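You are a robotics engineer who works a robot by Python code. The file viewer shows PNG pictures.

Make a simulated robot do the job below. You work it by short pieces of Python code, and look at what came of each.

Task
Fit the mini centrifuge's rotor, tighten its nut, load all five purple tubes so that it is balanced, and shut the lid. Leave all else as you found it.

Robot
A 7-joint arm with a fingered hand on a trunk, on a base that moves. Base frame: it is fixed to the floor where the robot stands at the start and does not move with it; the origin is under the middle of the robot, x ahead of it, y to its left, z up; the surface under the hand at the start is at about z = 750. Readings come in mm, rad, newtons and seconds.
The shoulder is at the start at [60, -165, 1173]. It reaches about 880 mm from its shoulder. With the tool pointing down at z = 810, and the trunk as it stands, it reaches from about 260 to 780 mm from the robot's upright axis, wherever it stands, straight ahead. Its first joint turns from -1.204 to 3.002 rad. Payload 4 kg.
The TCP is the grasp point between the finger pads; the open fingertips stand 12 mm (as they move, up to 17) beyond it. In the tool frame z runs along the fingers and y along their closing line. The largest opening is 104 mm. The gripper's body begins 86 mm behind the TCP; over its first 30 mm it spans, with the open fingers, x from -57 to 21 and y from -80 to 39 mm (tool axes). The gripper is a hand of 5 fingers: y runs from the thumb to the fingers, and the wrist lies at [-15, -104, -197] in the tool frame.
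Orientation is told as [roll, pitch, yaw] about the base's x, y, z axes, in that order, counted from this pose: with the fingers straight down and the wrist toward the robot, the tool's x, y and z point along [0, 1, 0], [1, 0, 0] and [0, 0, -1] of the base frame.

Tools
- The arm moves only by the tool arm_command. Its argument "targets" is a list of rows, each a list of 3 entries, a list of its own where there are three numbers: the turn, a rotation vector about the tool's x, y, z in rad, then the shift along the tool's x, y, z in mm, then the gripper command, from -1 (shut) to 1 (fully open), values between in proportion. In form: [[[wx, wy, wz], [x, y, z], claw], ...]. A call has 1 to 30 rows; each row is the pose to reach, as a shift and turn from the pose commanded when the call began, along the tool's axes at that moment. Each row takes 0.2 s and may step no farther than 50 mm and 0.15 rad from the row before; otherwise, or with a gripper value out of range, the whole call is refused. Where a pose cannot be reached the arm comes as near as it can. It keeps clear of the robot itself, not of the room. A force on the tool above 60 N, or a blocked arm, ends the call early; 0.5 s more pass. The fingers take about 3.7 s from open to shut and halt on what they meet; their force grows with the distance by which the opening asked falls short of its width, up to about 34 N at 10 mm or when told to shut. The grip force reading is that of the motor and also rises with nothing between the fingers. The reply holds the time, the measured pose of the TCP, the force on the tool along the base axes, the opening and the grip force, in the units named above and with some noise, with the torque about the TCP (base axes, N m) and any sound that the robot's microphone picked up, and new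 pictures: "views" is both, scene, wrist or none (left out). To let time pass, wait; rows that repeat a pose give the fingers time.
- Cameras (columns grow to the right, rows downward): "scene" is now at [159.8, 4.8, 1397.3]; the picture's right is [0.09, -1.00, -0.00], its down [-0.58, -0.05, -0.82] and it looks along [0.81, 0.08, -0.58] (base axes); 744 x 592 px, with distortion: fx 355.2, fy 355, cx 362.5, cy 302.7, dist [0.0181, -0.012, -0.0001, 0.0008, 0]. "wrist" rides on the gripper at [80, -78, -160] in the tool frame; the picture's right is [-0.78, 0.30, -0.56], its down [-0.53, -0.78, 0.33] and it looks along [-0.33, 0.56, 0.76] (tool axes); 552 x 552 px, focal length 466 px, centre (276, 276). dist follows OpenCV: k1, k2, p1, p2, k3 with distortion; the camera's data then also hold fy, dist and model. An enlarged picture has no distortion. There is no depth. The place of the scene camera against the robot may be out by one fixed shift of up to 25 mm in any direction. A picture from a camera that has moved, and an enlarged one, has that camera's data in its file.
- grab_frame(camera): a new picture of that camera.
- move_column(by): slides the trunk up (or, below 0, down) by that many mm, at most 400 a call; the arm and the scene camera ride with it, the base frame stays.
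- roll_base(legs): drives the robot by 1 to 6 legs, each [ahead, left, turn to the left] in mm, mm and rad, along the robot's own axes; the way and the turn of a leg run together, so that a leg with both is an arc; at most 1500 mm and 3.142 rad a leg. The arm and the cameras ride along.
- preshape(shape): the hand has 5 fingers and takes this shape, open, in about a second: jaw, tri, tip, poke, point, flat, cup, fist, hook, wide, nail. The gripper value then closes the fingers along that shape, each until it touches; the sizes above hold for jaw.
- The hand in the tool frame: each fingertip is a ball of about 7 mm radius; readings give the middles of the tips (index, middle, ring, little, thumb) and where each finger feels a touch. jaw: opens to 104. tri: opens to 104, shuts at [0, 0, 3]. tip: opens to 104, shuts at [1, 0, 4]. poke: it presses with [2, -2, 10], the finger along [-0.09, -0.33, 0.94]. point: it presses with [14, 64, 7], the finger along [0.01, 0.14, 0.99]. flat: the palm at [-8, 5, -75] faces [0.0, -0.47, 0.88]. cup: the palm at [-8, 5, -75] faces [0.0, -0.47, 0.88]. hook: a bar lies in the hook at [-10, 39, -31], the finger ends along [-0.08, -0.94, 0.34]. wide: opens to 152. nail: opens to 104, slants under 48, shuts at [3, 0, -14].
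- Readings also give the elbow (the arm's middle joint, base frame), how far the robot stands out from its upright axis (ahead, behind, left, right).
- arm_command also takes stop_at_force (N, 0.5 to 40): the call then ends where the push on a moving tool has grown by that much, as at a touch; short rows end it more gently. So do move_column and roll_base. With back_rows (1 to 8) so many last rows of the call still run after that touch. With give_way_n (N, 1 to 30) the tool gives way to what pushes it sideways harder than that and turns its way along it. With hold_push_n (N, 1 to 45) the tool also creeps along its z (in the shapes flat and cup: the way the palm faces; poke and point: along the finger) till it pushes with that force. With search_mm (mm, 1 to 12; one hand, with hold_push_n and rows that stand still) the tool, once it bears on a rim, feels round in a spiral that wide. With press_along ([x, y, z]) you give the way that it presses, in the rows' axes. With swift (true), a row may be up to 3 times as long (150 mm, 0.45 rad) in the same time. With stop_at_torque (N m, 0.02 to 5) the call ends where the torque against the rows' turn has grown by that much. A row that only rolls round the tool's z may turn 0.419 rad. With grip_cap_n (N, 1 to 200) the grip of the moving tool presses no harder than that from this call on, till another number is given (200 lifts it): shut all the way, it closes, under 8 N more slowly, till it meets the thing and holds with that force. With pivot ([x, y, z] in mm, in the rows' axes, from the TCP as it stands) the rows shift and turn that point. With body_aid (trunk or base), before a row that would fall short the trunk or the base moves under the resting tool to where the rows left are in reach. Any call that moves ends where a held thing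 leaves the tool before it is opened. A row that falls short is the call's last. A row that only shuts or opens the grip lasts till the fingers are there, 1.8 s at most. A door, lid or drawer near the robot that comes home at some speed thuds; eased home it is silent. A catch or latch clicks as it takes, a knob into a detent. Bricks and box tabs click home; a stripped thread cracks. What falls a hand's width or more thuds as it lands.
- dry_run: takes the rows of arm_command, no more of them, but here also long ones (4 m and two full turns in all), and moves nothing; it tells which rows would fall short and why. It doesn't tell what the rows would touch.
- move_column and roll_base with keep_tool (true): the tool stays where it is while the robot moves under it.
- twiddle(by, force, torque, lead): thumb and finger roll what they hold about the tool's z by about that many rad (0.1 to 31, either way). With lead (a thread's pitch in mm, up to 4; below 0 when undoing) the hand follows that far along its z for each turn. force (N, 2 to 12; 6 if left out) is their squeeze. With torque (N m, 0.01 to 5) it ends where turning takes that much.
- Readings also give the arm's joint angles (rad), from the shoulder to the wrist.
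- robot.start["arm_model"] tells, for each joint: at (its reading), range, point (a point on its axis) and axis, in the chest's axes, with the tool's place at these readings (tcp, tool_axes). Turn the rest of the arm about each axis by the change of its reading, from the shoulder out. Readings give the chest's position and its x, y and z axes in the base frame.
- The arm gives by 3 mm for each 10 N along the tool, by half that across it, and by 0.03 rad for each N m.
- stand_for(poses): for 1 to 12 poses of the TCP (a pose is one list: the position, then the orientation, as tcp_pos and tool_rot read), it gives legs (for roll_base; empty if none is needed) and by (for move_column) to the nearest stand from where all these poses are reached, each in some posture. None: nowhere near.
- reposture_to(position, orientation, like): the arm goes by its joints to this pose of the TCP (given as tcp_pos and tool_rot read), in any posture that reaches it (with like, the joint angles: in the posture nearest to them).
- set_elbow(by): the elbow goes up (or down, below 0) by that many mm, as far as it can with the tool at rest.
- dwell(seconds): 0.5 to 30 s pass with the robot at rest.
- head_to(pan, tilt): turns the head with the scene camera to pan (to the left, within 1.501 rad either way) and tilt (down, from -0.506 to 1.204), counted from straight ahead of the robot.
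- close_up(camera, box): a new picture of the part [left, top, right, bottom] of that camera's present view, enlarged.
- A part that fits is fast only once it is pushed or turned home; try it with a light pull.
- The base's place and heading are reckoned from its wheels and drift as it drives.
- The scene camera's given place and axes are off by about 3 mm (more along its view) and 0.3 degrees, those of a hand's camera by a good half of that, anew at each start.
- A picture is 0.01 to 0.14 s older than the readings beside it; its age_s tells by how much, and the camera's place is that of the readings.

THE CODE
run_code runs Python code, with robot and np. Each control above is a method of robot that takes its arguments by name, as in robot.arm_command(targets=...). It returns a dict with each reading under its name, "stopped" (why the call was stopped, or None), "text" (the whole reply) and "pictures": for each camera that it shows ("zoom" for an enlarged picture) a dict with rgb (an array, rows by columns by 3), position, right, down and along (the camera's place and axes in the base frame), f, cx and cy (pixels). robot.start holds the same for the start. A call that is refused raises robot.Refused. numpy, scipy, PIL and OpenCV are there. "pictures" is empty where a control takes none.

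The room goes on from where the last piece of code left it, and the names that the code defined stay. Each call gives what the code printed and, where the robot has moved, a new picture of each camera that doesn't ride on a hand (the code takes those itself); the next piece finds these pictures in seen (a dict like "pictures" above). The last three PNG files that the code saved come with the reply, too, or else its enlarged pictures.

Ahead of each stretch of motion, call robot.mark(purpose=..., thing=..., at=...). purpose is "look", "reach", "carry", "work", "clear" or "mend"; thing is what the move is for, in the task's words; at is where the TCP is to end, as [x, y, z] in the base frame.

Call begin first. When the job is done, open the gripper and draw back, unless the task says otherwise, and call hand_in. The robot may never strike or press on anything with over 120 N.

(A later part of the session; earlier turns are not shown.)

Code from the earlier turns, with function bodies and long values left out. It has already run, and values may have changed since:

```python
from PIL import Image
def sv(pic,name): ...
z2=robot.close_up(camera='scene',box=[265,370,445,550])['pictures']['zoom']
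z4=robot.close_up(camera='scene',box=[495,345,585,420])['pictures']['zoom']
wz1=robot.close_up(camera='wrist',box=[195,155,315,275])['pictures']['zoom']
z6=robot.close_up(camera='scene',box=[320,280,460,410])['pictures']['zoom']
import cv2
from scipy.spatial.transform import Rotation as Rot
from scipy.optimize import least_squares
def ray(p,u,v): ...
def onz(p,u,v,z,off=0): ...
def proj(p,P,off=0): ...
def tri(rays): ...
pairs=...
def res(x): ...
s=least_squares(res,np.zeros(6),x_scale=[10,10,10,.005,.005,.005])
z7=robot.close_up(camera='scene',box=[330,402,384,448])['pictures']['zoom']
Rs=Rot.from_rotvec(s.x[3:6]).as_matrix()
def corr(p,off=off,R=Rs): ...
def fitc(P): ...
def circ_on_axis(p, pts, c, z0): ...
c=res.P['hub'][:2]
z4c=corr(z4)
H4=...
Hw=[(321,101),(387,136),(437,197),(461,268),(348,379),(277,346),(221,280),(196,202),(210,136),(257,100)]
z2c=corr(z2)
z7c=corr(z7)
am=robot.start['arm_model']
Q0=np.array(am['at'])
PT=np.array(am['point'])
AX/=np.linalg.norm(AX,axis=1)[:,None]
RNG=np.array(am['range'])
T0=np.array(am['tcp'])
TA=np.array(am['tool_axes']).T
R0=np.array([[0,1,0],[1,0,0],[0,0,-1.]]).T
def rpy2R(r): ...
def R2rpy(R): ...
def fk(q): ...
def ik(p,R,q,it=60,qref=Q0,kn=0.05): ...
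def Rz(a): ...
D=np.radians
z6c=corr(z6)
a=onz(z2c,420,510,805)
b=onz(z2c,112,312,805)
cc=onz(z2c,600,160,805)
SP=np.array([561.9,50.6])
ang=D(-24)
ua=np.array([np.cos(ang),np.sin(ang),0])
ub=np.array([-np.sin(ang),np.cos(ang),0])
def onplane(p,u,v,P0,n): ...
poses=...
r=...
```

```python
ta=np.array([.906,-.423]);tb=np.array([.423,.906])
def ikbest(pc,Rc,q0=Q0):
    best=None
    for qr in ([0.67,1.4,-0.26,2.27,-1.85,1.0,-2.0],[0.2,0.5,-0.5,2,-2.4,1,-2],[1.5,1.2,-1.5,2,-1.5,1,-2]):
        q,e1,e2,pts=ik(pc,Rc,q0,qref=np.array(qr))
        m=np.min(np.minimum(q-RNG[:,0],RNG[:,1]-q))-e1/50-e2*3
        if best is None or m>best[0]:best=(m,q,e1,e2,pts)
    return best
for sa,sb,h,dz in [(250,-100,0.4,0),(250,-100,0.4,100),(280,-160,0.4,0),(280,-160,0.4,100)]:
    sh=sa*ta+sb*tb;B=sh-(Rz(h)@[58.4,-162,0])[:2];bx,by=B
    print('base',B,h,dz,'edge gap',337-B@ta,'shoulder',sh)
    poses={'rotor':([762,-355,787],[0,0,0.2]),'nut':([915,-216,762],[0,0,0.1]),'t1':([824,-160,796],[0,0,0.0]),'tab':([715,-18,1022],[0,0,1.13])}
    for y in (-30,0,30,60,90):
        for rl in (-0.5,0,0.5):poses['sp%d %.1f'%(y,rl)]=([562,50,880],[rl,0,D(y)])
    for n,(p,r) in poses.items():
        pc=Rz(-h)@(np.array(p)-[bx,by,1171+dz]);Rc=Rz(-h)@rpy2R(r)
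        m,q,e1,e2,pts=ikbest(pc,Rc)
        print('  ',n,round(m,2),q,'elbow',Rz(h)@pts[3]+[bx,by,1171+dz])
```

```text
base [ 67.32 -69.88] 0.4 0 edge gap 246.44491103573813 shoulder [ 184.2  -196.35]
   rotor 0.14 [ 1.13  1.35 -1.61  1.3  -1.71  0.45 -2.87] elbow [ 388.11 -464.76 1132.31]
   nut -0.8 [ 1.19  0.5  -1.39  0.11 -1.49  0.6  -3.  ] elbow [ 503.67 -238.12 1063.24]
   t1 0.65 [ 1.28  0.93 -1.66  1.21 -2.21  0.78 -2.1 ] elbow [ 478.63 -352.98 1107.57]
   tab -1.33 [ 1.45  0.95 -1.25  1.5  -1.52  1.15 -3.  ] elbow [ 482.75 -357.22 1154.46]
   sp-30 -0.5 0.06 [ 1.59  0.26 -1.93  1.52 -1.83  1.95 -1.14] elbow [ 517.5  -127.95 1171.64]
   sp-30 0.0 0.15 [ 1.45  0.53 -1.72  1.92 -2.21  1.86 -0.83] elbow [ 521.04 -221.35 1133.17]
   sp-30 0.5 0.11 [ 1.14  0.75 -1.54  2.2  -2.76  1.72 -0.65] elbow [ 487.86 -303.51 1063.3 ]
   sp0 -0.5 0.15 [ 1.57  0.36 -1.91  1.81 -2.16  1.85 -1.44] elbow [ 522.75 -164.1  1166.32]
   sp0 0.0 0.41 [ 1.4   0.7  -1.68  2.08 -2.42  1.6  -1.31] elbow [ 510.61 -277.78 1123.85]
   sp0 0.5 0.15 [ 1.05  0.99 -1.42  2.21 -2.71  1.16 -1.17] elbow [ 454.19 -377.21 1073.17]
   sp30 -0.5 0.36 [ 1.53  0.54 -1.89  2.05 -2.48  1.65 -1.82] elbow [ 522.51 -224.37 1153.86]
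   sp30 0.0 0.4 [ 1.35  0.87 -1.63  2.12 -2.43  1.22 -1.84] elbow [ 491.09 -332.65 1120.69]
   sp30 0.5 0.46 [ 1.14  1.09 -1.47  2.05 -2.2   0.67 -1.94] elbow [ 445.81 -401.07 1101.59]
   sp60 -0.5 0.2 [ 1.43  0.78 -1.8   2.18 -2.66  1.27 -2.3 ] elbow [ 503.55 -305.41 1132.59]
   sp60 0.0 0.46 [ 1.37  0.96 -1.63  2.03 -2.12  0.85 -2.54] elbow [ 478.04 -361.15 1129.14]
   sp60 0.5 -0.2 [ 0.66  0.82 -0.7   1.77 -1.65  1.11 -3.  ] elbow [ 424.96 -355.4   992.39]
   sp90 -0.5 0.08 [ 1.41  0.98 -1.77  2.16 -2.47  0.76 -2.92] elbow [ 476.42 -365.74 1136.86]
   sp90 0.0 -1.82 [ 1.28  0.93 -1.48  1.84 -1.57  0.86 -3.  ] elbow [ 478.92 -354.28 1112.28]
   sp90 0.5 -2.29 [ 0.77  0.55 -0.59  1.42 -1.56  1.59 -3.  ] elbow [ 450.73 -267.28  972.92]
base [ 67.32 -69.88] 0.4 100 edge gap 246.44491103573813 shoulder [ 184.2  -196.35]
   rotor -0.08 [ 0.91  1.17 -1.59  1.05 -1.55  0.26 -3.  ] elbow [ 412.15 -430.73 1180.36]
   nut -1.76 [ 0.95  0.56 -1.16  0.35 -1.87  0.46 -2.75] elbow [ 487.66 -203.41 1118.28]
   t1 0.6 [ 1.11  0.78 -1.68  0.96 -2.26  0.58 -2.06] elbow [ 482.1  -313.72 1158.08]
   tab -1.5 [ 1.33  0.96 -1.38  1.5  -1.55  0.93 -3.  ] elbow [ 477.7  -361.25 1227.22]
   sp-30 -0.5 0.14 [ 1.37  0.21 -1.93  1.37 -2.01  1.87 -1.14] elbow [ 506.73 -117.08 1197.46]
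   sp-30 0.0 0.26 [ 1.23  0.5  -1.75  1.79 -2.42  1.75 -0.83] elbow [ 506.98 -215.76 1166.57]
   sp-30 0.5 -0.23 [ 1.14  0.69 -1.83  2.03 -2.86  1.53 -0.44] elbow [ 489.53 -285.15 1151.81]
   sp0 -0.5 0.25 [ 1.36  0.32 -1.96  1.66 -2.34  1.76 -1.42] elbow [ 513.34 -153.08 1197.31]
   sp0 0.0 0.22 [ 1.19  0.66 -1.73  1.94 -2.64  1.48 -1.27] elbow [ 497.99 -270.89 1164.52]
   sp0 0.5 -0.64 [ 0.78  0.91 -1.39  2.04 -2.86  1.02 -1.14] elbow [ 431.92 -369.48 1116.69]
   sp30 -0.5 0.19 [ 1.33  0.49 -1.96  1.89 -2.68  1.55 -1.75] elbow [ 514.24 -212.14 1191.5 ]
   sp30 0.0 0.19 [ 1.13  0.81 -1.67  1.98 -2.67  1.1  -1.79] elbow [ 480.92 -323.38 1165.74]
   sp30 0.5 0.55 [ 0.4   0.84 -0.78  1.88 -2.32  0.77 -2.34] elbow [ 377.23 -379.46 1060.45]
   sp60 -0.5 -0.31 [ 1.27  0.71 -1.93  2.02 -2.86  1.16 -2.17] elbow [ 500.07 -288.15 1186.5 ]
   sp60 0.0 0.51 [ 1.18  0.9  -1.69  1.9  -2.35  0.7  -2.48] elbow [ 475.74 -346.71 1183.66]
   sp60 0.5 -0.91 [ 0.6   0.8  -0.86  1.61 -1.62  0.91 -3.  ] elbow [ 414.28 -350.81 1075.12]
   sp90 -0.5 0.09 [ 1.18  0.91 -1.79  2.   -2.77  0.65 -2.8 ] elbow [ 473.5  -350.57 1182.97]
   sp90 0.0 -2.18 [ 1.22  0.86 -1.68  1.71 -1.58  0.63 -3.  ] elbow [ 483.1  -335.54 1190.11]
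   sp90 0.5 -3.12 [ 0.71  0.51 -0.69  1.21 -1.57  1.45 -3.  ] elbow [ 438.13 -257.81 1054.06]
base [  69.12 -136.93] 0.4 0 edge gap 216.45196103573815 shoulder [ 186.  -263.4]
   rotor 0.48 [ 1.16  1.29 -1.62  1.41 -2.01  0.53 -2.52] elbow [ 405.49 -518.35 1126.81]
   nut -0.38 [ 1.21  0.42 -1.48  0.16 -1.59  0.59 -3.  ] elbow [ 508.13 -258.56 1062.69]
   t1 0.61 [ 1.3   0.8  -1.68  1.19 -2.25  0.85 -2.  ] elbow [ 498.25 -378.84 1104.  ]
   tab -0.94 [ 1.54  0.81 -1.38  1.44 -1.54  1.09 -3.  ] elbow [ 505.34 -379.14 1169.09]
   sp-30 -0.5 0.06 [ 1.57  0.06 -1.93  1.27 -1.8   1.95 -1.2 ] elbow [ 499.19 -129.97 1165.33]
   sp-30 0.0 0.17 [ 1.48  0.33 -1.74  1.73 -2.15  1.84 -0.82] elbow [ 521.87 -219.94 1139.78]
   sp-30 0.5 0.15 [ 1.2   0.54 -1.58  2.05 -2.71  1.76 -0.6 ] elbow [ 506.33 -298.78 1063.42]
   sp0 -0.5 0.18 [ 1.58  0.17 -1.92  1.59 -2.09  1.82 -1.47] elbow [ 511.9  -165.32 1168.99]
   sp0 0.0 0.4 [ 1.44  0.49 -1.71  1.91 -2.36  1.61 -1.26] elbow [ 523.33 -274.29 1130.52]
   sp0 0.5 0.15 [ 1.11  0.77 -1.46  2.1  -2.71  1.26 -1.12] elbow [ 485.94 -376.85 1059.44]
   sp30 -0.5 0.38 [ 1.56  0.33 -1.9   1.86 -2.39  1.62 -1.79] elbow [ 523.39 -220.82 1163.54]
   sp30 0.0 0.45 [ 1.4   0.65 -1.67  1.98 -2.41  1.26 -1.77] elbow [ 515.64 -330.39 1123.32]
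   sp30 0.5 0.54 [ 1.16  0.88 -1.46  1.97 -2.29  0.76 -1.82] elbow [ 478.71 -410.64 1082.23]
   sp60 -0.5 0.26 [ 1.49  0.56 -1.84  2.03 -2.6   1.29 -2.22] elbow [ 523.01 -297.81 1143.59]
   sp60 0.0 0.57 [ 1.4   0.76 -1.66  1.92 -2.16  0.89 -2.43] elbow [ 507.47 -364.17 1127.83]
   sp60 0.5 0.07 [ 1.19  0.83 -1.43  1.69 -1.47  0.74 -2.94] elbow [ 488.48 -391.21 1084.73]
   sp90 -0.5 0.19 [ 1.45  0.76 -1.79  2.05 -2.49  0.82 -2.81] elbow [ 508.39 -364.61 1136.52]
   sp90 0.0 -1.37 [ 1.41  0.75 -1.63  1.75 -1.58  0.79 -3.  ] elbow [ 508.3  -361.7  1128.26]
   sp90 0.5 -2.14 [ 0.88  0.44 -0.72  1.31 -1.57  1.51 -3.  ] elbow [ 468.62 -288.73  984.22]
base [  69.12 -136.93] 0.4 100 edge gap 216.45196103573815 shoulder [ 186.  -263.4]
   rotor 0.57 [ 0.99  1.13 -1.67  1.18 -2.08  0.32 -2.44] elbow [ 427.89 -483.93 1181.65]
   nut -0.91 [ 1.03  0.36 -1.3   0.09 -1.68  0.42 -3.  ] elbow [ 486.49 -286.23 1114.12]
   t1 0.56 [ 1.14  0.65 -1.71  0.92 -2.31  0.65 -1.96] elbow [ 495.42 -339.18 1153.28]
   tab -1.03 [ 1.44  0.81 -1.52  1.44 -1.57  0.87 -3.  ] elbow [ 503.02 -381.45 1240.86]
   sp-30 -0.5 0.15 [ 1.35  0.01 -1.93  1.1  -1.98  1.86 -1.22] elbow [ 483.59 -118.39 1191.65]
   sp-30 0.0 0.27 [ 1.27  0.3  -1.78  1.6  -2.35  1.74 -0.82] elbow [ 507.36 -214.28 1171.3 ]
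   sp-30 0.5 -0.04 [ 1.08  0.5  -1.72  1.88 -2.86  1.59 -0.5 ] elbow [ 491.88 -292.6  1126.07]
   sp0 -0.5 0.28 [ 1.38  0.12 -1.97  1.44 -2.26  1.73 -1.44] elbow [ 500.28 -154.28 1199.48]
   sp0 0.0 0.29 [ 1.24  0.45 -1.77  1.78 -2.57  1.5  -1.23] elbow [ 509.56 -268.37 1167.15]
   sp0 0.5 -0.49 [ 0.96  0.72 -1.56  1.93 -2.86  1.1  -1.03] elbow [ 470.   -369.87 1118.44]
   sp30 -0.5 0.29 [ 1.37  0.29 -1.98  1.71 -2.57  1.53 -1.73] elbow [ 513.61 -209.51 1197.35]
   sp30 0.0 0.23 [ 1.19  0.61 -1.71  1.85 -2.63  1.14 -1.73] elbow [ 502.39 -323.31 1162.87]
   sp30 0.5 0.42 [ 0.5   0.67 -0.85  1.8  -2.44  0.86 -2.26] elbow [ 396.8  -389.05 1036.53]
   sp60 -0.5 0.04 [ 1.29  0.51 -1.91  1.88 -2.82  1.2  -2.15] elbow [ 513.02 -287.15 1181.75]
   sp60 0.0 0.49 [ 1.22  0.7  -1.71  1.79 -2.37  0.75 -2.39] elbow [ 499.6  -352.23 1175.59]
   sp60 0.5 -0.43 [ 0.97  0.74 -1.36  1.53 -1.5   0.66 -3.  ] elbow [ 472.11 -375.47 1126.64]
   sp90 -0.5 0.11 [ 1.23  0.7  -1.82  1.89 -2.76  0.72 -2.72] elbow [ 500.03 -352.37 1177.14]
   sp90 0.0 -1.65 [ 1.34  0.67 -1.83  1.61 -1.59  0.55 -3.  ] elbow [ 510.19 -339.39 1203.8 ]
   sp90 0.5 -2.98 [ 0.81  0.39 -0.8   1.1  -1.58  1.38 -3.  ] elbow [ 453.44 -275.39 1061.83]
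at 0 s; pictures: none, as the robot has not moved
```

```python
robot.mark(purpose='reach',thing='rotor',at=[762,-355,787])
r=robot.roll_base(legs=[[83,-128,0.4]]);print(r['text'])
r=robot.head_to(pan=-0.47,tilt=0.82);print(r['text'])
last=r
s1=r['pictures']['scene'];print({k:v for k,v in s1.items() if k!='rgb'})
w1=robot.grab_frame(camera='wrist')['pictures']['wrist'];sv(w1,'w1.png')
```

```text
time: 2.0
tcp_pos: [620.8, -201.5, 1067.9]
tool_rot: [0.001, 0.002, 0.406]
wrist_force: [-0.4, -0.5, 0.1]
moment: [0.01, -0.01, 0.0]
gripper_width: 103.5
gripper_force: 0.0
shape: jaw
fingertips: [[6.0, 57.9, 2.1], [-10.8, 59.1, 3.7], [-28.4, 59.4, -0.2], [-42.9, 56.7, -18.6], [-0.3, -59.3, 2.8]]
joint angles: [0.672, 1.408, -0.258, 2.269, -1.845, 1.503, -2.41]
elbow: [407.9, -519.4, 1137.6]
trunk travel left (down, up): [-668.0, 242.0]
robot x, y, heading: [103.9, -107.6, 0.401]
stands out: [511.0, 240.0, 240.0, 578.0]
chest position: [108.6, -110.1, 1173.5]
chest axes: [[0.918, 0.3965, -0.0016], [-0.3965, 0.918, 0.0038], [0.003, -0.0029, 1.0]]
head pan, tilt: [0.091, 0.616]
time: 3.4
tcp_pos: [620.5, -201.5, 1068.3]
tool_rot: [-0.001, 0.002, 0.408]
wrist_force: [-0.3, 1.0, 0.1]
moment: [-0.01, -0.03, 0.02]
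gripper_width: 103.5
gripper_force: 0.1
shape: jaw
fingertips: [[6.0, 57.9, 2.1], [-10.8, 59.1, 3.7], [-28.4, 59.4, -0.2], [-42.9, 56.7, -18.6], [-0.3, -59.3, 2.8]]
joint angles: [0.674, 1.408, -0.258, 2.271, -1.845, 1.504, -2.41]
elbow: [405.9, -522.2, 1139.4]
trunk travel left (down, up): [-668.0, 242.0]
robot x, y, heading: [104.3, -107.9, 0.401]
stands out: [511.0, 240.0, 240.0, 578.0]
chest position: [108.6, -110.3, 1173.5]
chest axes: [[0.9179, 0.3967, -0.0014], [-0.3967, 0.9179, 0.0036], [0.0027, -0.0028, 1.0]]
head pan, tilt: [-0.469, 0.82]
{'position': array([ 252.4,  -97.1, 1376.1]), 'right': array([-0.06, -1.  , -0.  ]), 'down': array([-0.73,  0.05, -0.68]), 'along': array([ 0.68, -0.04, -0.73]), 'f': 355.2, 'cx': 362.5, 'cy': 302.7, 'fy': 355.0, 'dist': array([ 0.02, -0.01, -0.  ,  0.  ,  0.  ]), 'model': 'radial', 'age_s': 0.129}
at 3 s; pictures: scene, w1.png
```

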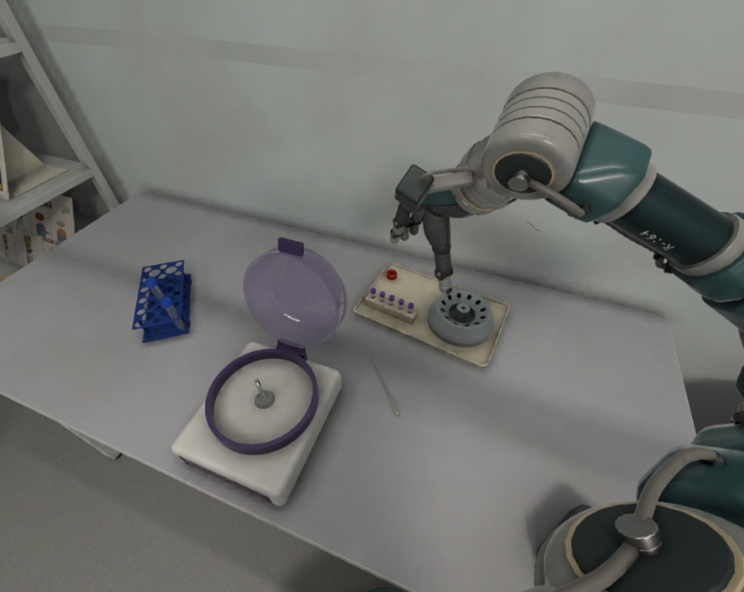

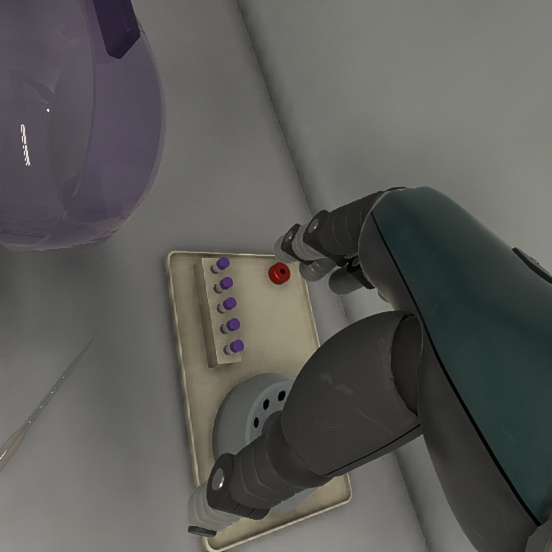

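```python
np.set_printoptions(precision=3,suppress=True,linewidth=150)
def zoom(cam,P,half,name=None,ref=None):
    if ref is None: ref=robot.grab_frame(camera=cam)['pictures'][cam]
    u,v=proj(ref,P)[0];H,W=ref['rgb'].shape[:2]
    hv=half*(H/W)
    u=np.clip(u,half,W-half);v=np.clip(v,hv,H-hv)
    z=robot.close_up(camera=cam,box=[int(u-half),int(v-hv),int(u+half),int(v+hv)])['pictures']['zoom']
    z['cam']=cam
    if name: sv(z,name+'.png')
    return z
a1=zoom('scene',[762,-355,780],45,'a1')
a2=zoom('scene',[562,45,835],45,'a2')
a3=zoom('scene',[840,-200,780],45,'a3')
aw=zoom('wrist',[840,-200,780],65)
```

```text
at 3 s; pictures: a1.png, a2.png, a3.png
```

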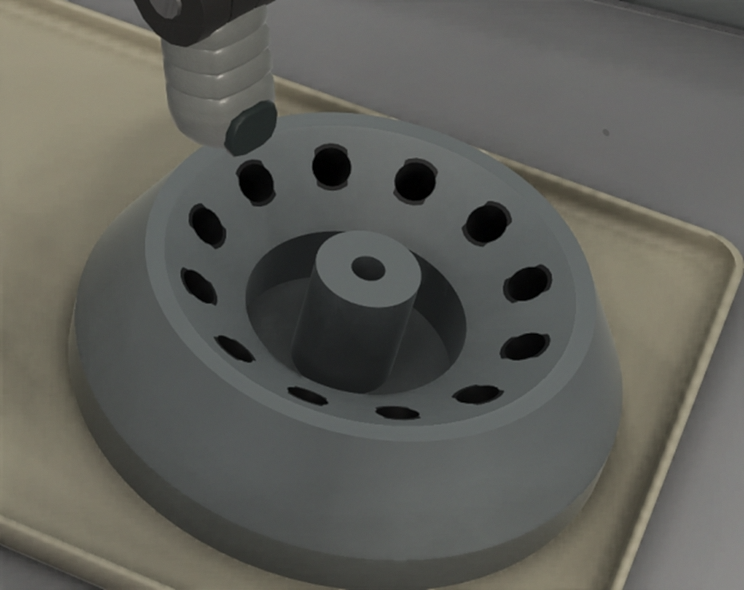

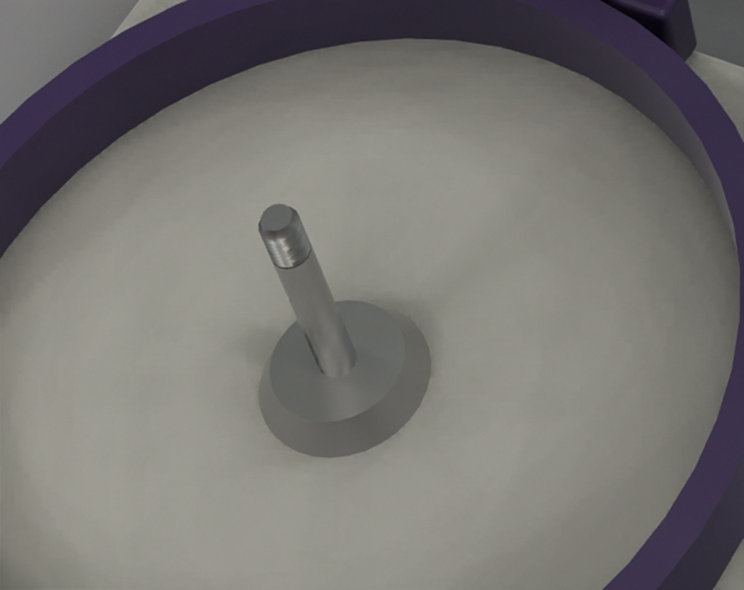

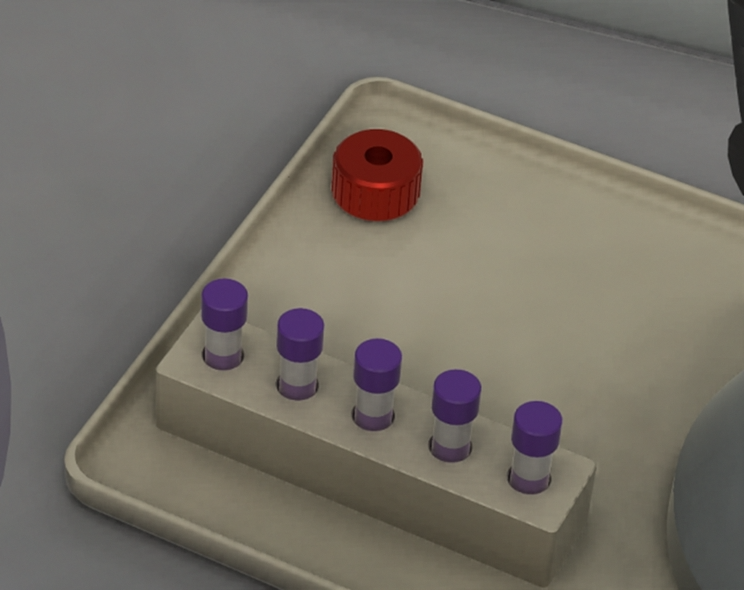

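```python
sv(aw,'aw.png')
a4=zoom('scene',[620,-201,1068],62)
Rm=rpy2R(last['tool_rot']);tips=np.array(last['tcp_pos'])+np.array(last['fingertips'])@Rm.T
def draw(p,P,name,rad=0,col=(255,0,0)):
    im=p['rgb'].astype(np.uint8).copy()
    P=np.atleast_2d(P)
    for X,(u,v) in zip(P,proj(p,P)):
        zz=(X-p['position'])@p['along']
        cv2.circle(im,(int(round(u*16)),int(round(v*16))),max(16,int(rad*p['f']/zz*16)),col,1,cv2.LINE_AA,4)
    Image.fromarray(im).save(name+'.png')
draw(a4,tips,'a4',7)
draw(w1,tips,'w1d',7)
```

```text
at 3 s; pictures: aw.png, a4.png, w1d.png
```

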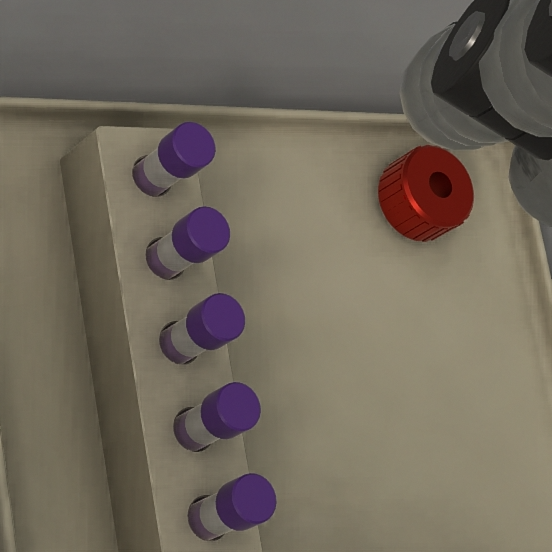

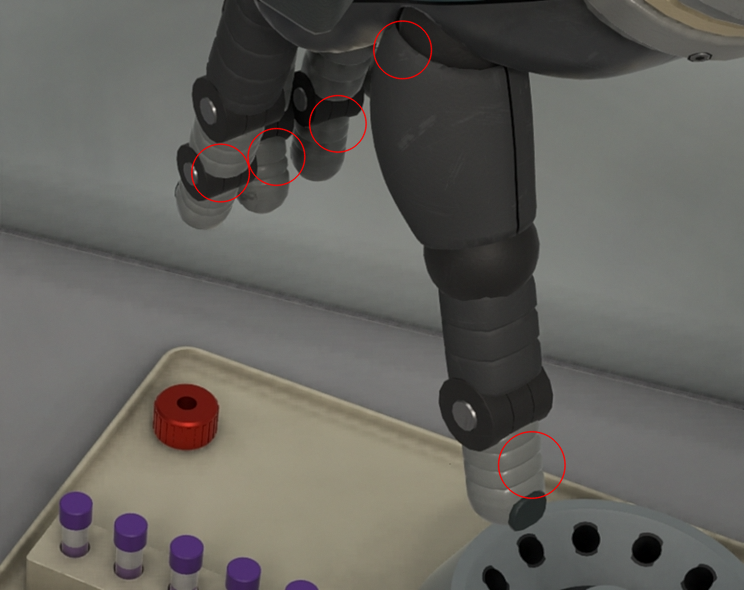

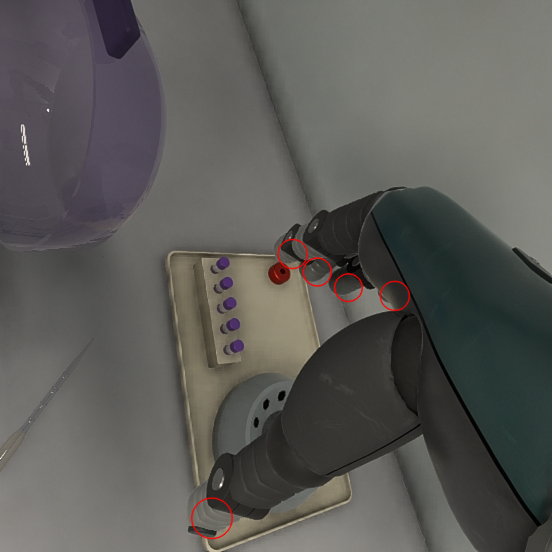

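```python
OBS=[]  # (pic,cam,stand,name,u,v,sigma_mm)
def ob(p,cam,stand,d,sg=0.3):
    for k,(u,v) in d.items(): OBS.append((p,cam,stand,k,u,v,sg))
for k,(a,b) in pairs.items():
    ob(a[0],'scene',0,{k:a[1:]},0.5);ob(b[0],'wrist',0,{k:b[1:]},0.5)
ob(z7,'scene',0,dict(sptip=(361.5,130.5),spcol=(367,383),spbase=(367.5,414)))
ob(a1,'scene',1,dict(hub=(368,268.5)))
ob(a2,'scene',1,dict(sptip=(277.5,217.5),spcol=(338,360),spbase=(345,381)))
ob(a3,'scene',1,dict(nut=(378.5,155),t1=(224.5,294),t2=(300.5,324),t3=(378,354.5),t4=(457.5,385.5),t5=(538,417),blk=(555,531),blkb=(547,586),blk2=(158,371)),0.5)
ob(aw,'wrist',1,dict(nut=(440.5,184.5),t1=(194,146),t2=(208.5,230.5),t3=(223.5,317.5),t4=(239,406.5),t5=(254.5,498),blk2=(99,127)),0.4)
ob(a4,'scene',1,dict(f0=(203,203),f1=(263,188),f2=(318,156),f4=(503,495)),1.2)
KNOWN={'f%d'%i:tips[i] for i in (0,1,2,4)}
PTS=dict(res.P);PTS.update(sptip=np.array([562,50,871.]),spcol=np.array([562,50,813.]),spbase=np.array([562,50,805.]))
CAL=np.zeros(15)
def calpic(p,cam,stand=1,c=None):
    c=CAL if c is None else c
    A=np.c_[p['right'],p['down'],p['along']];o=np.array(p['position'],float)
    if cam=='scene':
        o=o+Rz(0.4*stand)@c[0:3];A=A@Rot.from_rotvec(c[3:6]).as_matrix()
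    else:
        o=o+A@c[6:9];A=A@Rot.from_rotvec(c[9:12]).as_matrix()
    if stand==0:
        o=Rz(c[14])@o+[c[12],c[13],0];A=Rz(c[14])@A
    q=dict(p);q.update(position=o,right=A[:,0],down=A[:,1],along=A[:,2]);return q
EXTRA=[lambda P:[(P['t%d'%i][2]-P['t3'][2])/0.3 for i in (1,2,4,5)],
 lambda P:[(P['blk'][2]-P['blk2'][2])/0.7,(P['blkb'][2]-753)/6],
 lambda P:list((P['sptip'][:2]-P['spcol'][:2])/0.1)+list((P['spbase'][:2]-P['spcol'][:2])/0.1)]
def bundle(show=True):
    global CAL
    names=[k for k in PTS]
    # per-shot pose noise
    keys=[];idx=[]
    for o in OBS:
        k=tuple(np.round(o[0]['position'],1))
        if k not in keys: keys.append(k)
        idx.append(keys.index(k))
    sig=np.array([15,15,15,.005,.005,.005,1.7,1.7,2.5,.003,.003,.003,3,3,.006])
    n=len(names)
    def f(x):
        c=x[:15]*sig;P={k:x[15+3*i:18+3*i] for i,k in enumerate(names)};P.update(KNOWN)
        N=x[15+3*n:].reshape(-1,6)
        r=[];cache={}
        for (p,cam,st,k,u,v,sg),j in zip(OBS,idx):
            if id(p) not in cache: cache[id(p)]=calpic(p,cam,st,c)
            q=cache[id(p)]
            X=P[k]-q['position']-N[j,:3]*0.25;X=X+np.cross(N[j,3:]*(0.001 if cam=='wrist' else 0.0005),X)
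            zz=X@q['along']
            r+=[(X@q['right']-(u-q['cx'])/q['f']*zz)/sg,(X@q['down']-(v-q['cy'])/q['f']*zz)/sg]
        for e in EXTRA:r+=e(P)
        return np.r_[r,x[:15],N.ravel()]
    x0=np.r_[CAL/sig,np.concatenate([PTS[k] for k in names]),np.zeros(6*len(keys))]
    s=least_squares(f,x0)
    CAL=s.x[:15]*sig
    sd=np.sqrt(np.diag(np.linalg.pinv(s.jac.T@s.jac)))
    for i,k in enumerate(names):
        PTS[k]=s.x[15+3*i:18+3*i]
        if show: print(k,PTS[k].round(1),'+-',sd[15+3*i:18+3*i].round(1))
    print('CAL',CAL)
    rr=s.fun[:2*len(OBS)].reshape(-1,2)
    print('rms',np.sqrt((rr**2).mean()),[(o[3],o[1],r.round(1)) for o,r in zip(OBS,rr) if np.abs(r).max()>2])
bundle()
```

```text
hub [ 767.3 -355.8  794.8] +- [4.8 2.6 5.3]
nut [ 924.5 -214.8  765.2] +- [5.3 1.4 4.9]
t1 [ 832.5 -158.7  799.5] +- [4.  1.1 4.1]
t2 [ 819.6 -178.9  799.5] +- [3.9 1.1 4.1]
t3 [ 806.5 -199.1  799.5] +- [3.8 1.2 4.1]
t4 [ 793.6 -219.5  799.5] +- [3.7 1.2 4.1]
t5 [ 780.7 -239.7  799.5] +- [3.6 1.3 4.1]
blk [ 761.3 -244.2  774.3] +- [3.6 1.4 4.5]
blkb [ 761.7 -244.6  750.4] +- [3.7 1.4 4.5]
blk2 [ 828.4 -139.6  774.2] +- [4.1 1.1 4.5]
sptip [559.   54.  878.5] +- [2.5 2.2 3.8]
spcol [559.   54.1 820.3] +- [2.5 2.2 4.2]
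spbase [559.   54.1 812.1] +- [2.5 2.2 4.3]
CAL [-3.265 -4.292 11.885 -0.003 -0.004 -0.003  1.768  0.287 -1.257 -0.001  0.002  0.001  1.019 -0.549  0.005]
rms 0.40536997528225144 []
at 3 s; pictures: none, as the robot has not moved
```

```python
from scipy.spatial.transform import Slerp
from scipy.interpolate import PchipInterpolator
from scipy.ndimage import gaussian_filter1d
ST={}
def sync(r):
    ST['p']=np.array(r['tcp_pos'],float);ST['R']=rpy2R(r['tool_rot'])
sync(last);ST['g']=1.0;ST['W']=104.
def claw(w): return float(np.clip(2*w/ST['W']-1,-1,1))
def rowof(p,R,g):
    return [list(map(float,Rot.from_matrix(ST['R'].T@R).as_rotvec())),list(map(float,ST['R'].T@(np.array(p)-ST['p']))),float(g)]
def plan(wps,v=40,w=0.12,blend=25,nmin=2):
    # wps: list of (p,R or None,claw or None); rounded corners, eased speed
    P=[ST['p']];Rr=[ST['R']];G=[ST['g']]
    for p,R,g in wps:
        P.append(np.array(p,float));Rr.append(Rr[-1] if R is None else R);G.append(G[-1] if g is None else g)
    P=np.array(P);Rt=Rot.from_matrix(np.array(Rr))
    seg=[max(np.linalg.norm(P[i+1]-P[i]),(Rt[i].inv()*Rt[i+1]).magnitude()*v/w,1e-3) for i in range(len(P)-1)]
    S=np.r_[0,np.cumsum(seg)];L=S[-1];sl=Slerp(S,Rt)
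    def lin(s):
        s=np.atleast_1d(s);return np.stack([np.interp(s,S,P[:,k]) for k in range(3)],1)
    n=max(nmin,int(np.ceil(L/v))+2 if L>v*0.4 else nmin)
    sp=np.array([min(1,(i+1)/3,(n-i)/3) for i in range(n)]);ss=np.cumsum(sp)/sp.sum()*L
    out=[]
    for s in ss:
        s=min(s,L);b=min(blend,s,L-s)
        p=lin(np.linspace(s-b,s+b,11)).mean(0)
        out.append((p,sl(s).as_matrix(),float(np.interp(s,S,G))))
    return out
def brief(r):
    print({k:r.get(k) for k in ('time','stopped','tcp_pos','tool_rot','wrist_force','moment','gripper_width','gripper_force','joint angles','elbow')})
    skip=('time','tcp_pos','tool_rot','wrist_force','moment','gripper_width','gripper_force','joint angles','elbow','shape','trunk travel','robot x','stands out','chest','head pan')
    for l in r['text'].split('\n'):
        if not l.startswith(skip):print('  ',l)
def run(path,quiet=False,**kw):
    global last
    while path:
        part,path=path[:30],path[30:]
        r=robot.arm_command(targets=[rowof(*x) for x in part],**kw);last=r
        ST['g']=part[-1][2]
        if r['stopped'] or 'hold_push_n' in kw or 'give_way_n' in kw:
            sync(r)
            if r['stopped']:break
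        else:
            ST['p']=np.array(part[-1][0],float);ST['R']=part[-1][1]
    if not quiet:
        brief(r);print('   meas-cmd',np.array(r['tcp_pos'])-ST['p'],Rot.from_matrix(rpy2R(r['tool_rot'])@ST['R'].T).as_rotvec())
    return r
def dry(path):
    if len(path)>30: path=[path[i] for i in np.linspace(0,len(path)-1,30).astype(int)]
    print(robot.dry_run(targets=[rowof(*x) for x in path])['text'])
Rrot=rpy2R([0,0,-0.05])
path=plan([([760,-348,930],Rrot,claw(60)),([767,-356,845],None,claw(46))])
dry(path)
robot.mark(purpose='reach',thing='rotor',at=[767,-356,791])
r=robot.preshape(shape='tri');brief(r)
run(path)
w2=robot.grab_frame(camera='wrist')['pictures']['wrist'];sv(w2,'w2.png')
b1=zoom('wrist',PTS['hub'],130,'b1')
b2=zoom('scene',[767,-356,815],50,'b2')
```

```text
every row is in reach
fingertips at the last pose, as now bent (base frame): [[824.0, -351.0, 843.0], [824.0, -368.0, 842.0], [823.0, -385.0, 846.0], [820.0, -400.0, 865.0], [706.0, -351.0, 844.0]]
{'time': 4.3, 'stopped': None, 'tcp_pos': [620.7, -201.7, 1068.4], 'tool_rot': [-0.001, 0.002, 0.406], 'wrist_force': [-0.5, -0.1, -0.1], 'moment': [-0.03, 0.01, 0.01], 'gripper_width': 102.2, 'gripper_force': 0.0, 'joint angles': [0.672, 1.408, -0.257, 2.271, -1.845, 1.503, -2.41], 'elbow': [405.9, -522.2, 1139.4]}
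   fingertips: [[8.3, 58.7, 3.8], [-9.2, 58.7, 3.3], [-26.2, -7.2, -50.3], [-36.4, -9.1, -55.8], [-0.3, -59.3, 2.8]]
{'time': 7.9, 'stopped': None, 'tcp_pos': [764.1, -353.5, 846.1], 'tool_rot': [0.005, 0.002, -0.051], 'wrist_force': [0.4, 0.2, -0.1], 'moment': [0.0, -0.01, 0.01], 'gripper_width': 46.2, 'gripper_force': 0.1, 'joint angles': [0.281, 1.403, -0.515, 1.702, -2.265, 0.899, -2.243], 'elbow': [390.2, -527.2, 1112.1]}
   fingertips: [[8.0, 30.4, 3.9], [-8.2, 30.1, 2.5], [-25.1, -6.8, -55.3], [-36.4, -8.5, -62.2], [0.3, -31.3, 3.6]]
   joints allow a turn about the tool's z of: [2.967, -0.349]
   meas-cmd [-2.9  2.5  1.1] [ 0.005  0.002 -0.001]
at 8 s; pictures: scene, w2.png, b1.png, b2.png
```

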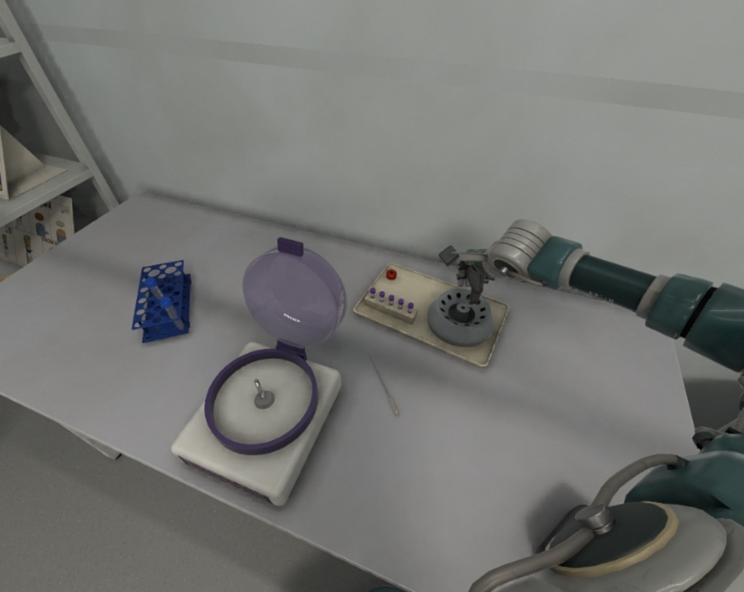

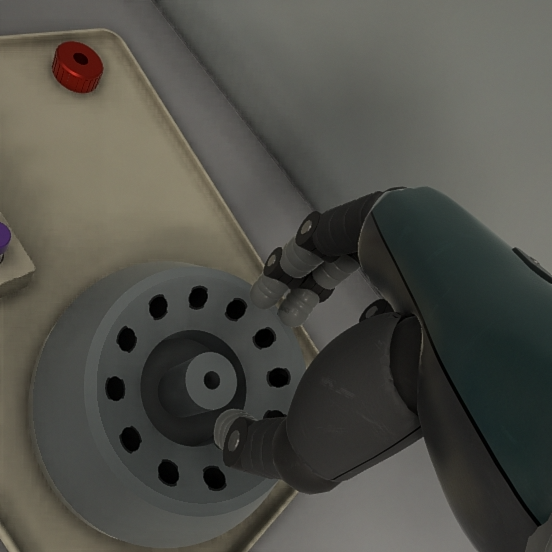

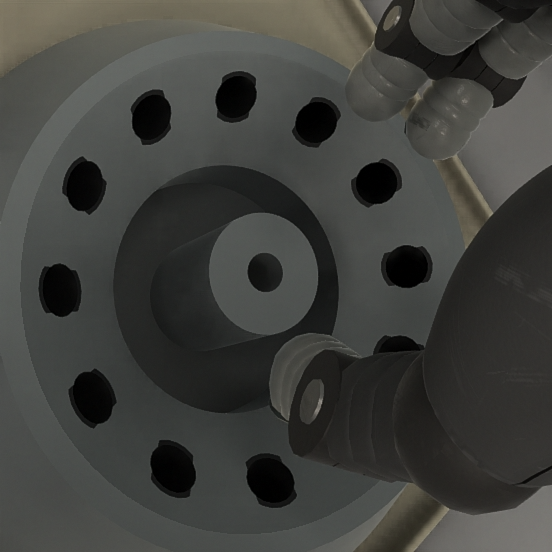

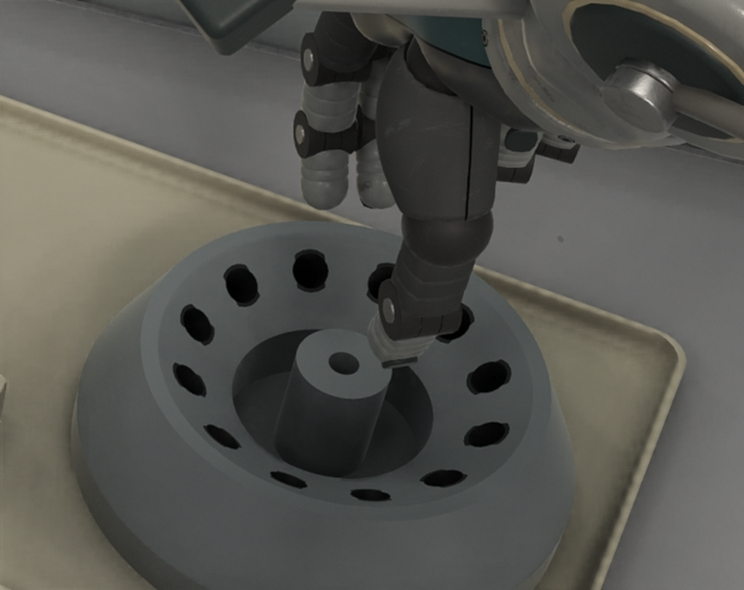

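```python
bn=zoom('wrist',PTS['nut'],46,'bn')
def holesP(c,ph): return np.array([[c[0]+44.9*np.cos(D(ph+30*k)),c[1]+44.9*np.sin(D(ph+30*k)),c[2]-6.8] for k in range(12)])
HP=holesP(PTS['hub'],-3)
for k in range(12):PTS['h%d'%k]=HP[k]
def obholes(p,cam,st,pts,HP=HP,pre='h',sg=0.35):
    uv=proj(calpic(p,cam,st),HP)
    for q in pts:
        d=np.linalg.norm(uv-q,axis=1);k=int(np.argmin(d));ob(p,cam,st,{pre+str(k):q},sg)
obholes(z4,'scene',0,H4);obholes(wz1,'wrist',0,Hw)
obholes(a1,'scene',1,[(331,166),(415,182),(488,223),(528,284),(525,346),(478,394),(397,413),(308,395),(235,348),(199,286),(207,227),(256,182)])
obholes(b1,'wrist',1,[(236,97),(317,122),(377,183),(406,266),(271,480),(173,469),(92,398),(60,290),(84,185),(151,117)])
ob(b1,'wrist',1,dict(hub=(265,273)),0.2)
ob(w2,'wrist',1,dict(nut=(81,59)),0.5)
tips=np.array(last['tcp_pos'])+np.array(last['fingertips'])@rpy2R(last['tool_rot']).T
KNOWN.update(g0=tips[0],g1=tips[1])
ob(b2,'scene',1,dict(g0=(324.5,187)),0.7)
ob(b1,'wrist',1,dict(g0=(375,93),g1=(435,130)),0.7)
bundle()
draw(calpic(b1,'wrist'),tips,'b1d',7);draw(calpic(b2,'scene'),tips,'b2d',7)
```

```text
hub [ 764.7 -354.4  798.5] +- [1.1 0.9 1.7]
nut [ 920.4 -214.6  769.3] +- [2.  0.9 2.1]
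t1 [ 830.1 -159.2  802.2] +- [2.  0.8 2.3]
t2 [ 817.3 -179.2  802.2] +- [1.9 0.8 2.2]
t3 [ 804.3 -199.4  802.2] +- [1.9 0.7 2.2]
t4 [ 791.5 -219.5  802.2] +- [1.8 0.7 2.2]
t5 [ 778.7 -239.6  802.2] +- [1.8 0.8 2.2]
blk [ 759.5 -244.   777.3] +- [1.9 0.8 2.6]
blkb [ 760.2 -244.5  753.2] +- [2.2 0.9 2.9]
blk2 [ 826.  -140.2  777.3] +- [2.2 0.8 2.6]
sptip [558.8  51.9 880.4] +- [1.7 1.4 2.4]
spcol [558.8  51.9 822.5] +- [1.7 1.4 2.6]
spbase [558.8  52.  814.4] +- [1.7 1.4 2.7]
h0 [ 809.8 -356.7  791.7] +- [1.4 1.  2. ]
h1 [ 804.8 -333.9  791.6] +- [1.4 0.9 1.9]
h2 [ 789.1 -316.8  791.5] +- [1.3 0.8 1.8]
h3 [ 767.  -309.6  792. ] +- [1.2 0.8 1.8]
h4 [ 744.3 -314.4  792.1] +- [1.1 0.8 1.7]
h5 [ 726.9 -330.   792.5] +- [1.1 0.8 1.7]
h6 [ 720.  -352.3  791.9] +- [1.  0.8 1.7]
h7 [ 725.1 -374.9  792. ] +- [1.  0.9 1.7]
h8 [ 741.6 -392.6  790.7] +- [3.3 2.2 4. ]
h9 [ 764.3 -400.2  789.7] +- [3.5 2.3 4. ]
h10 [ 785.6 -394.5  791.4] +- [1.2 1.  1.8]
h11 [ 802.6 -378.8  791.6] +- [1.4 1.  1.9]
CAL [-1.453 -5.502  9.769 -0.003 -0.003 -0.004  2.04   2.09  -0.324  0.001  0.002  0.001  2.071 -0.517  0.005]
rms 0.36076212835863947 []
at 8 s; pictures: bn.png, b1d.png, b2d.png
```

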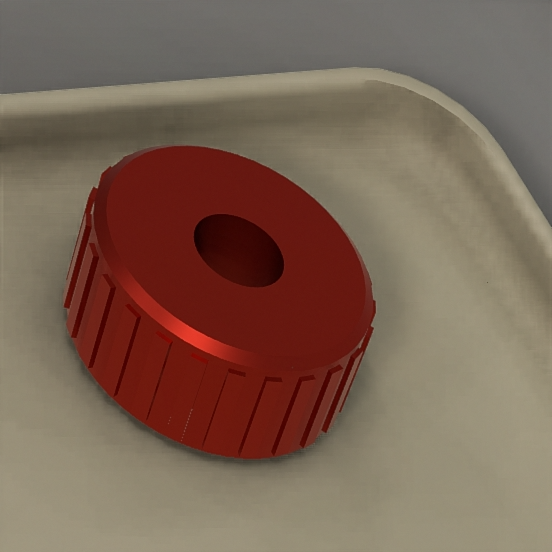

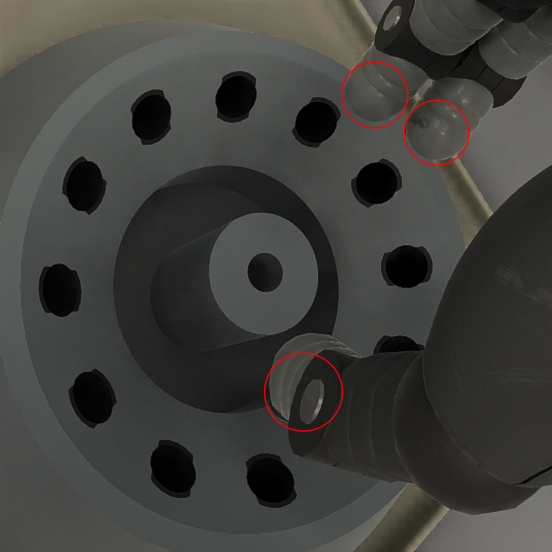

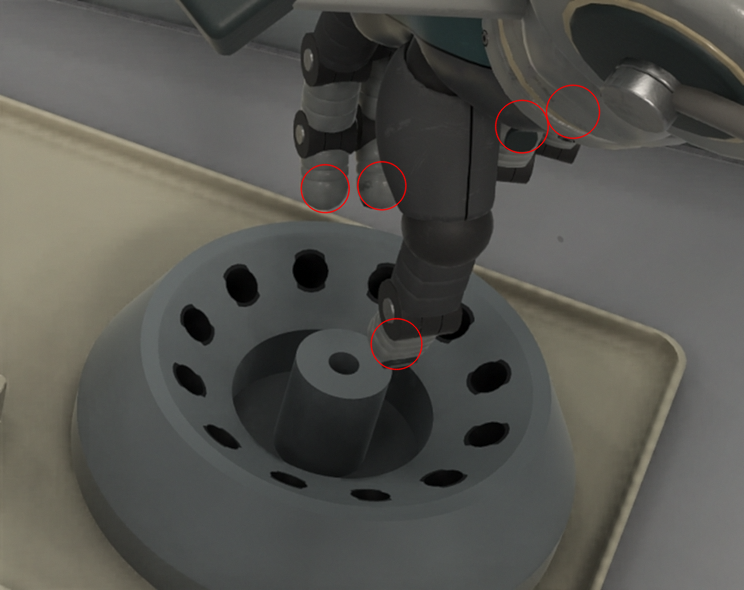

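```python
sync(last)
r=run(plan([([764.5,-354.4,793.5],Rrot,claw(40))],v=6),stop_at_force=5)
if not r['stopped']:
    r=run([(ST['p'],ST['R'],-1)]*3,grip_cap_n=22)
w3=robot.grab_frame(camera='wrist')['pictures']['wrist'];sv(w3,'w3.png')
c1=zoom('wrist',PTS['hub'],80,'c1')
c2=zoom('scene',[767,-356,800],50,'c2')
```

```text
{'time': 10.7, 'stopped': None, 'tcp_pos': [765.6, -354.6, 793.2], 'tool_rot': [-0.003, -0.006, -0.054], 'wrist_force': [-1.3, -0.5, 1.8], 'moment': [0.02, -0.04, -0.02], 'gripper_width': 40.8, 'gripper_force': 0.1, 'joint angles': [0.251, 1.312, -0.553, 1.625, -2.377, 0.831, -2.22], 'elbow': [394.6, -517.3, 1081.9]}
   fingertips: [[7.6, 24.5, 4.2], [-8.7, 26.8, 2.4], [-25.1, -6.8, -55.3], [-36.4, -8.5, -62.2], [-0.3, -28.5, 2.9]]
   touch: [[13.6, 27.2, 11.9], [-12.6, 33.5, 9.0], -, -, -]
   joints allow a turn about the tool's z of: [2.793, -0.349]
   meas-cmd [ 1.1 -0.2 -0.3] [-0.003 -0.006 -0.004]
{'time': 13.0, 'stopped': None, 'tcp_pos': [766.4, -354.7, 794.6], 'tool_rot': [-0.003, -0.004, -0.054], 'wrist_force': [0.8, -0.3, 0.2], 'moment': [0.02, -0.02, -0.03], 'gripper_width': 17.1, 'gripper_force': 18.5, 'joint angles': [0.251, 1.312, -0.553, 1.623, -2.377, 0.831, -2.22], 'elbow': [395.8, -518.3, 1083.7]}
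   mean force: [0.16, -0.14, 0.47]
   fingertips: [[9.8, 12.1, 3.9], [-7.7, 13.3, 2.7], [-24.0, -6.9, -62.8], [-36.1, -6.9, -68.1], [0.1, -21.0, 3.1]]
   touch: [[6.2, 8.8, 4.0], [-6.3, 9.7, 3.3], -, -, [0.6, -17.2, 3.0]]
   joints allow a turn about the tool's z of: [2.793, -0.349]
   meas-cmd [ 1.9 -0.3  1.1] [-0.003 -0.004 -0.004]
at 13 s; pictures: scene, w3.png, c1.png, c2.png
```

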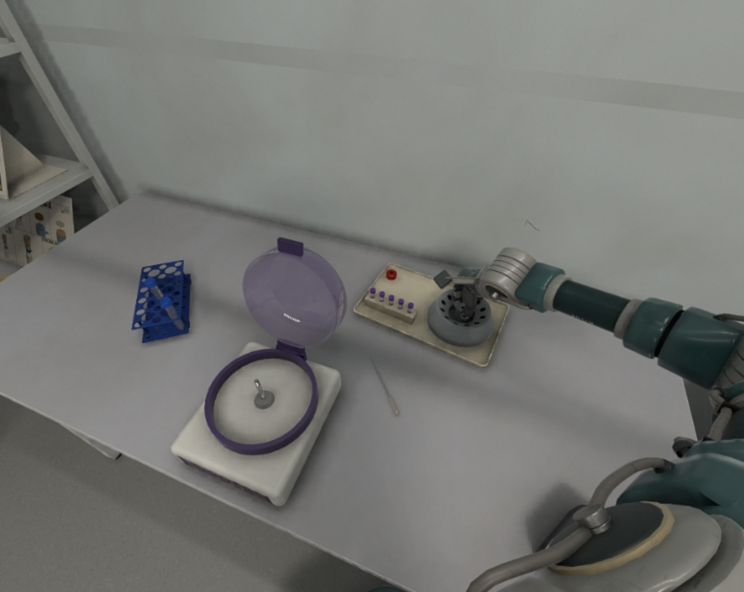

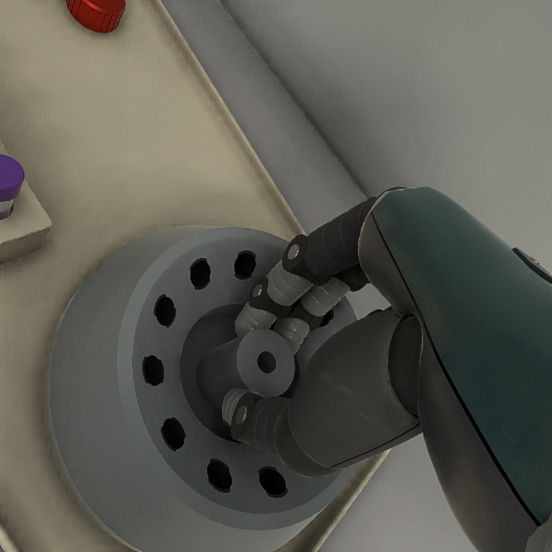

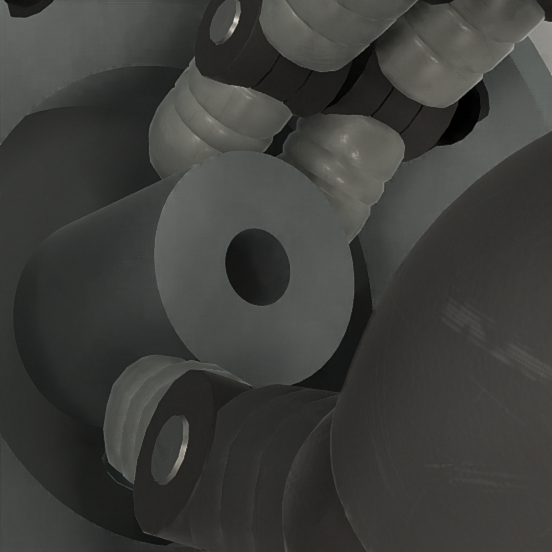

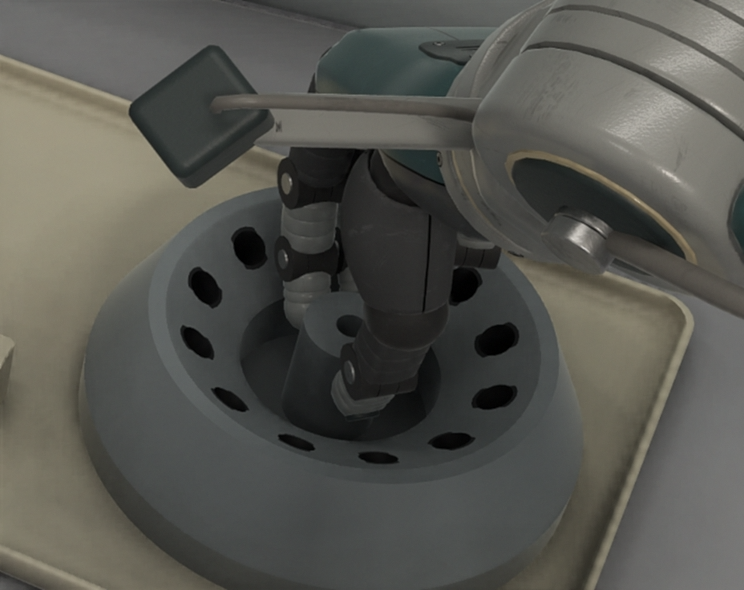

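```python
grasp_r=last
robot.mark(purpose='carry',thing='rotor',at=[560,52,860])
r=run(plan([([760,-352,880],None,None)],v=14))
w4=robot.grab_frame(camera='wrist')['pictures']['wrist'];sv(w4,'w4.png')
c3=zoom('scene',[760,-352,870],55,'c3')
```

```text
{'time': 15.1, 'stopped': None, 'tcp_pos': [761.6, -352.2, 880.7], 'tool_rot': [-0.002, -0.003, -0.053], 'wrist_force': [0.5, 0.0, -4.2], 'moment': [-0.03, -0.02, 0.02], 'gripper_width': 15.3, 'gripper_force': 22.2, 'joint angles': [0.309, 1.461, -0.497, 1.756, -2.218, 0.946, -2.238], 'elbow': [387.6, -533.1, 1135.7]}
   fingertips: [[7.4, 12.1, 3.9], [-8.3, 13.0, 3.9], [-25.0, -4.0, -65.7], [-36.6, -5.6, -71.0], [0.1, -21.0, 3.1]]
   touch: [[5.6, 9.2, 3.8], [-7.5, 8.9, 4.0], -, -, [-1.3, -15.9, 2.6]]
   joints allow a turn about the tool's z of: [5.585, -0.349]
   meas-cmd [ 1.6 -0.2  0.7] [-0.002 -0.003 -0.003]
at 15 s; pictures: scene, w4.png, c3.png
```

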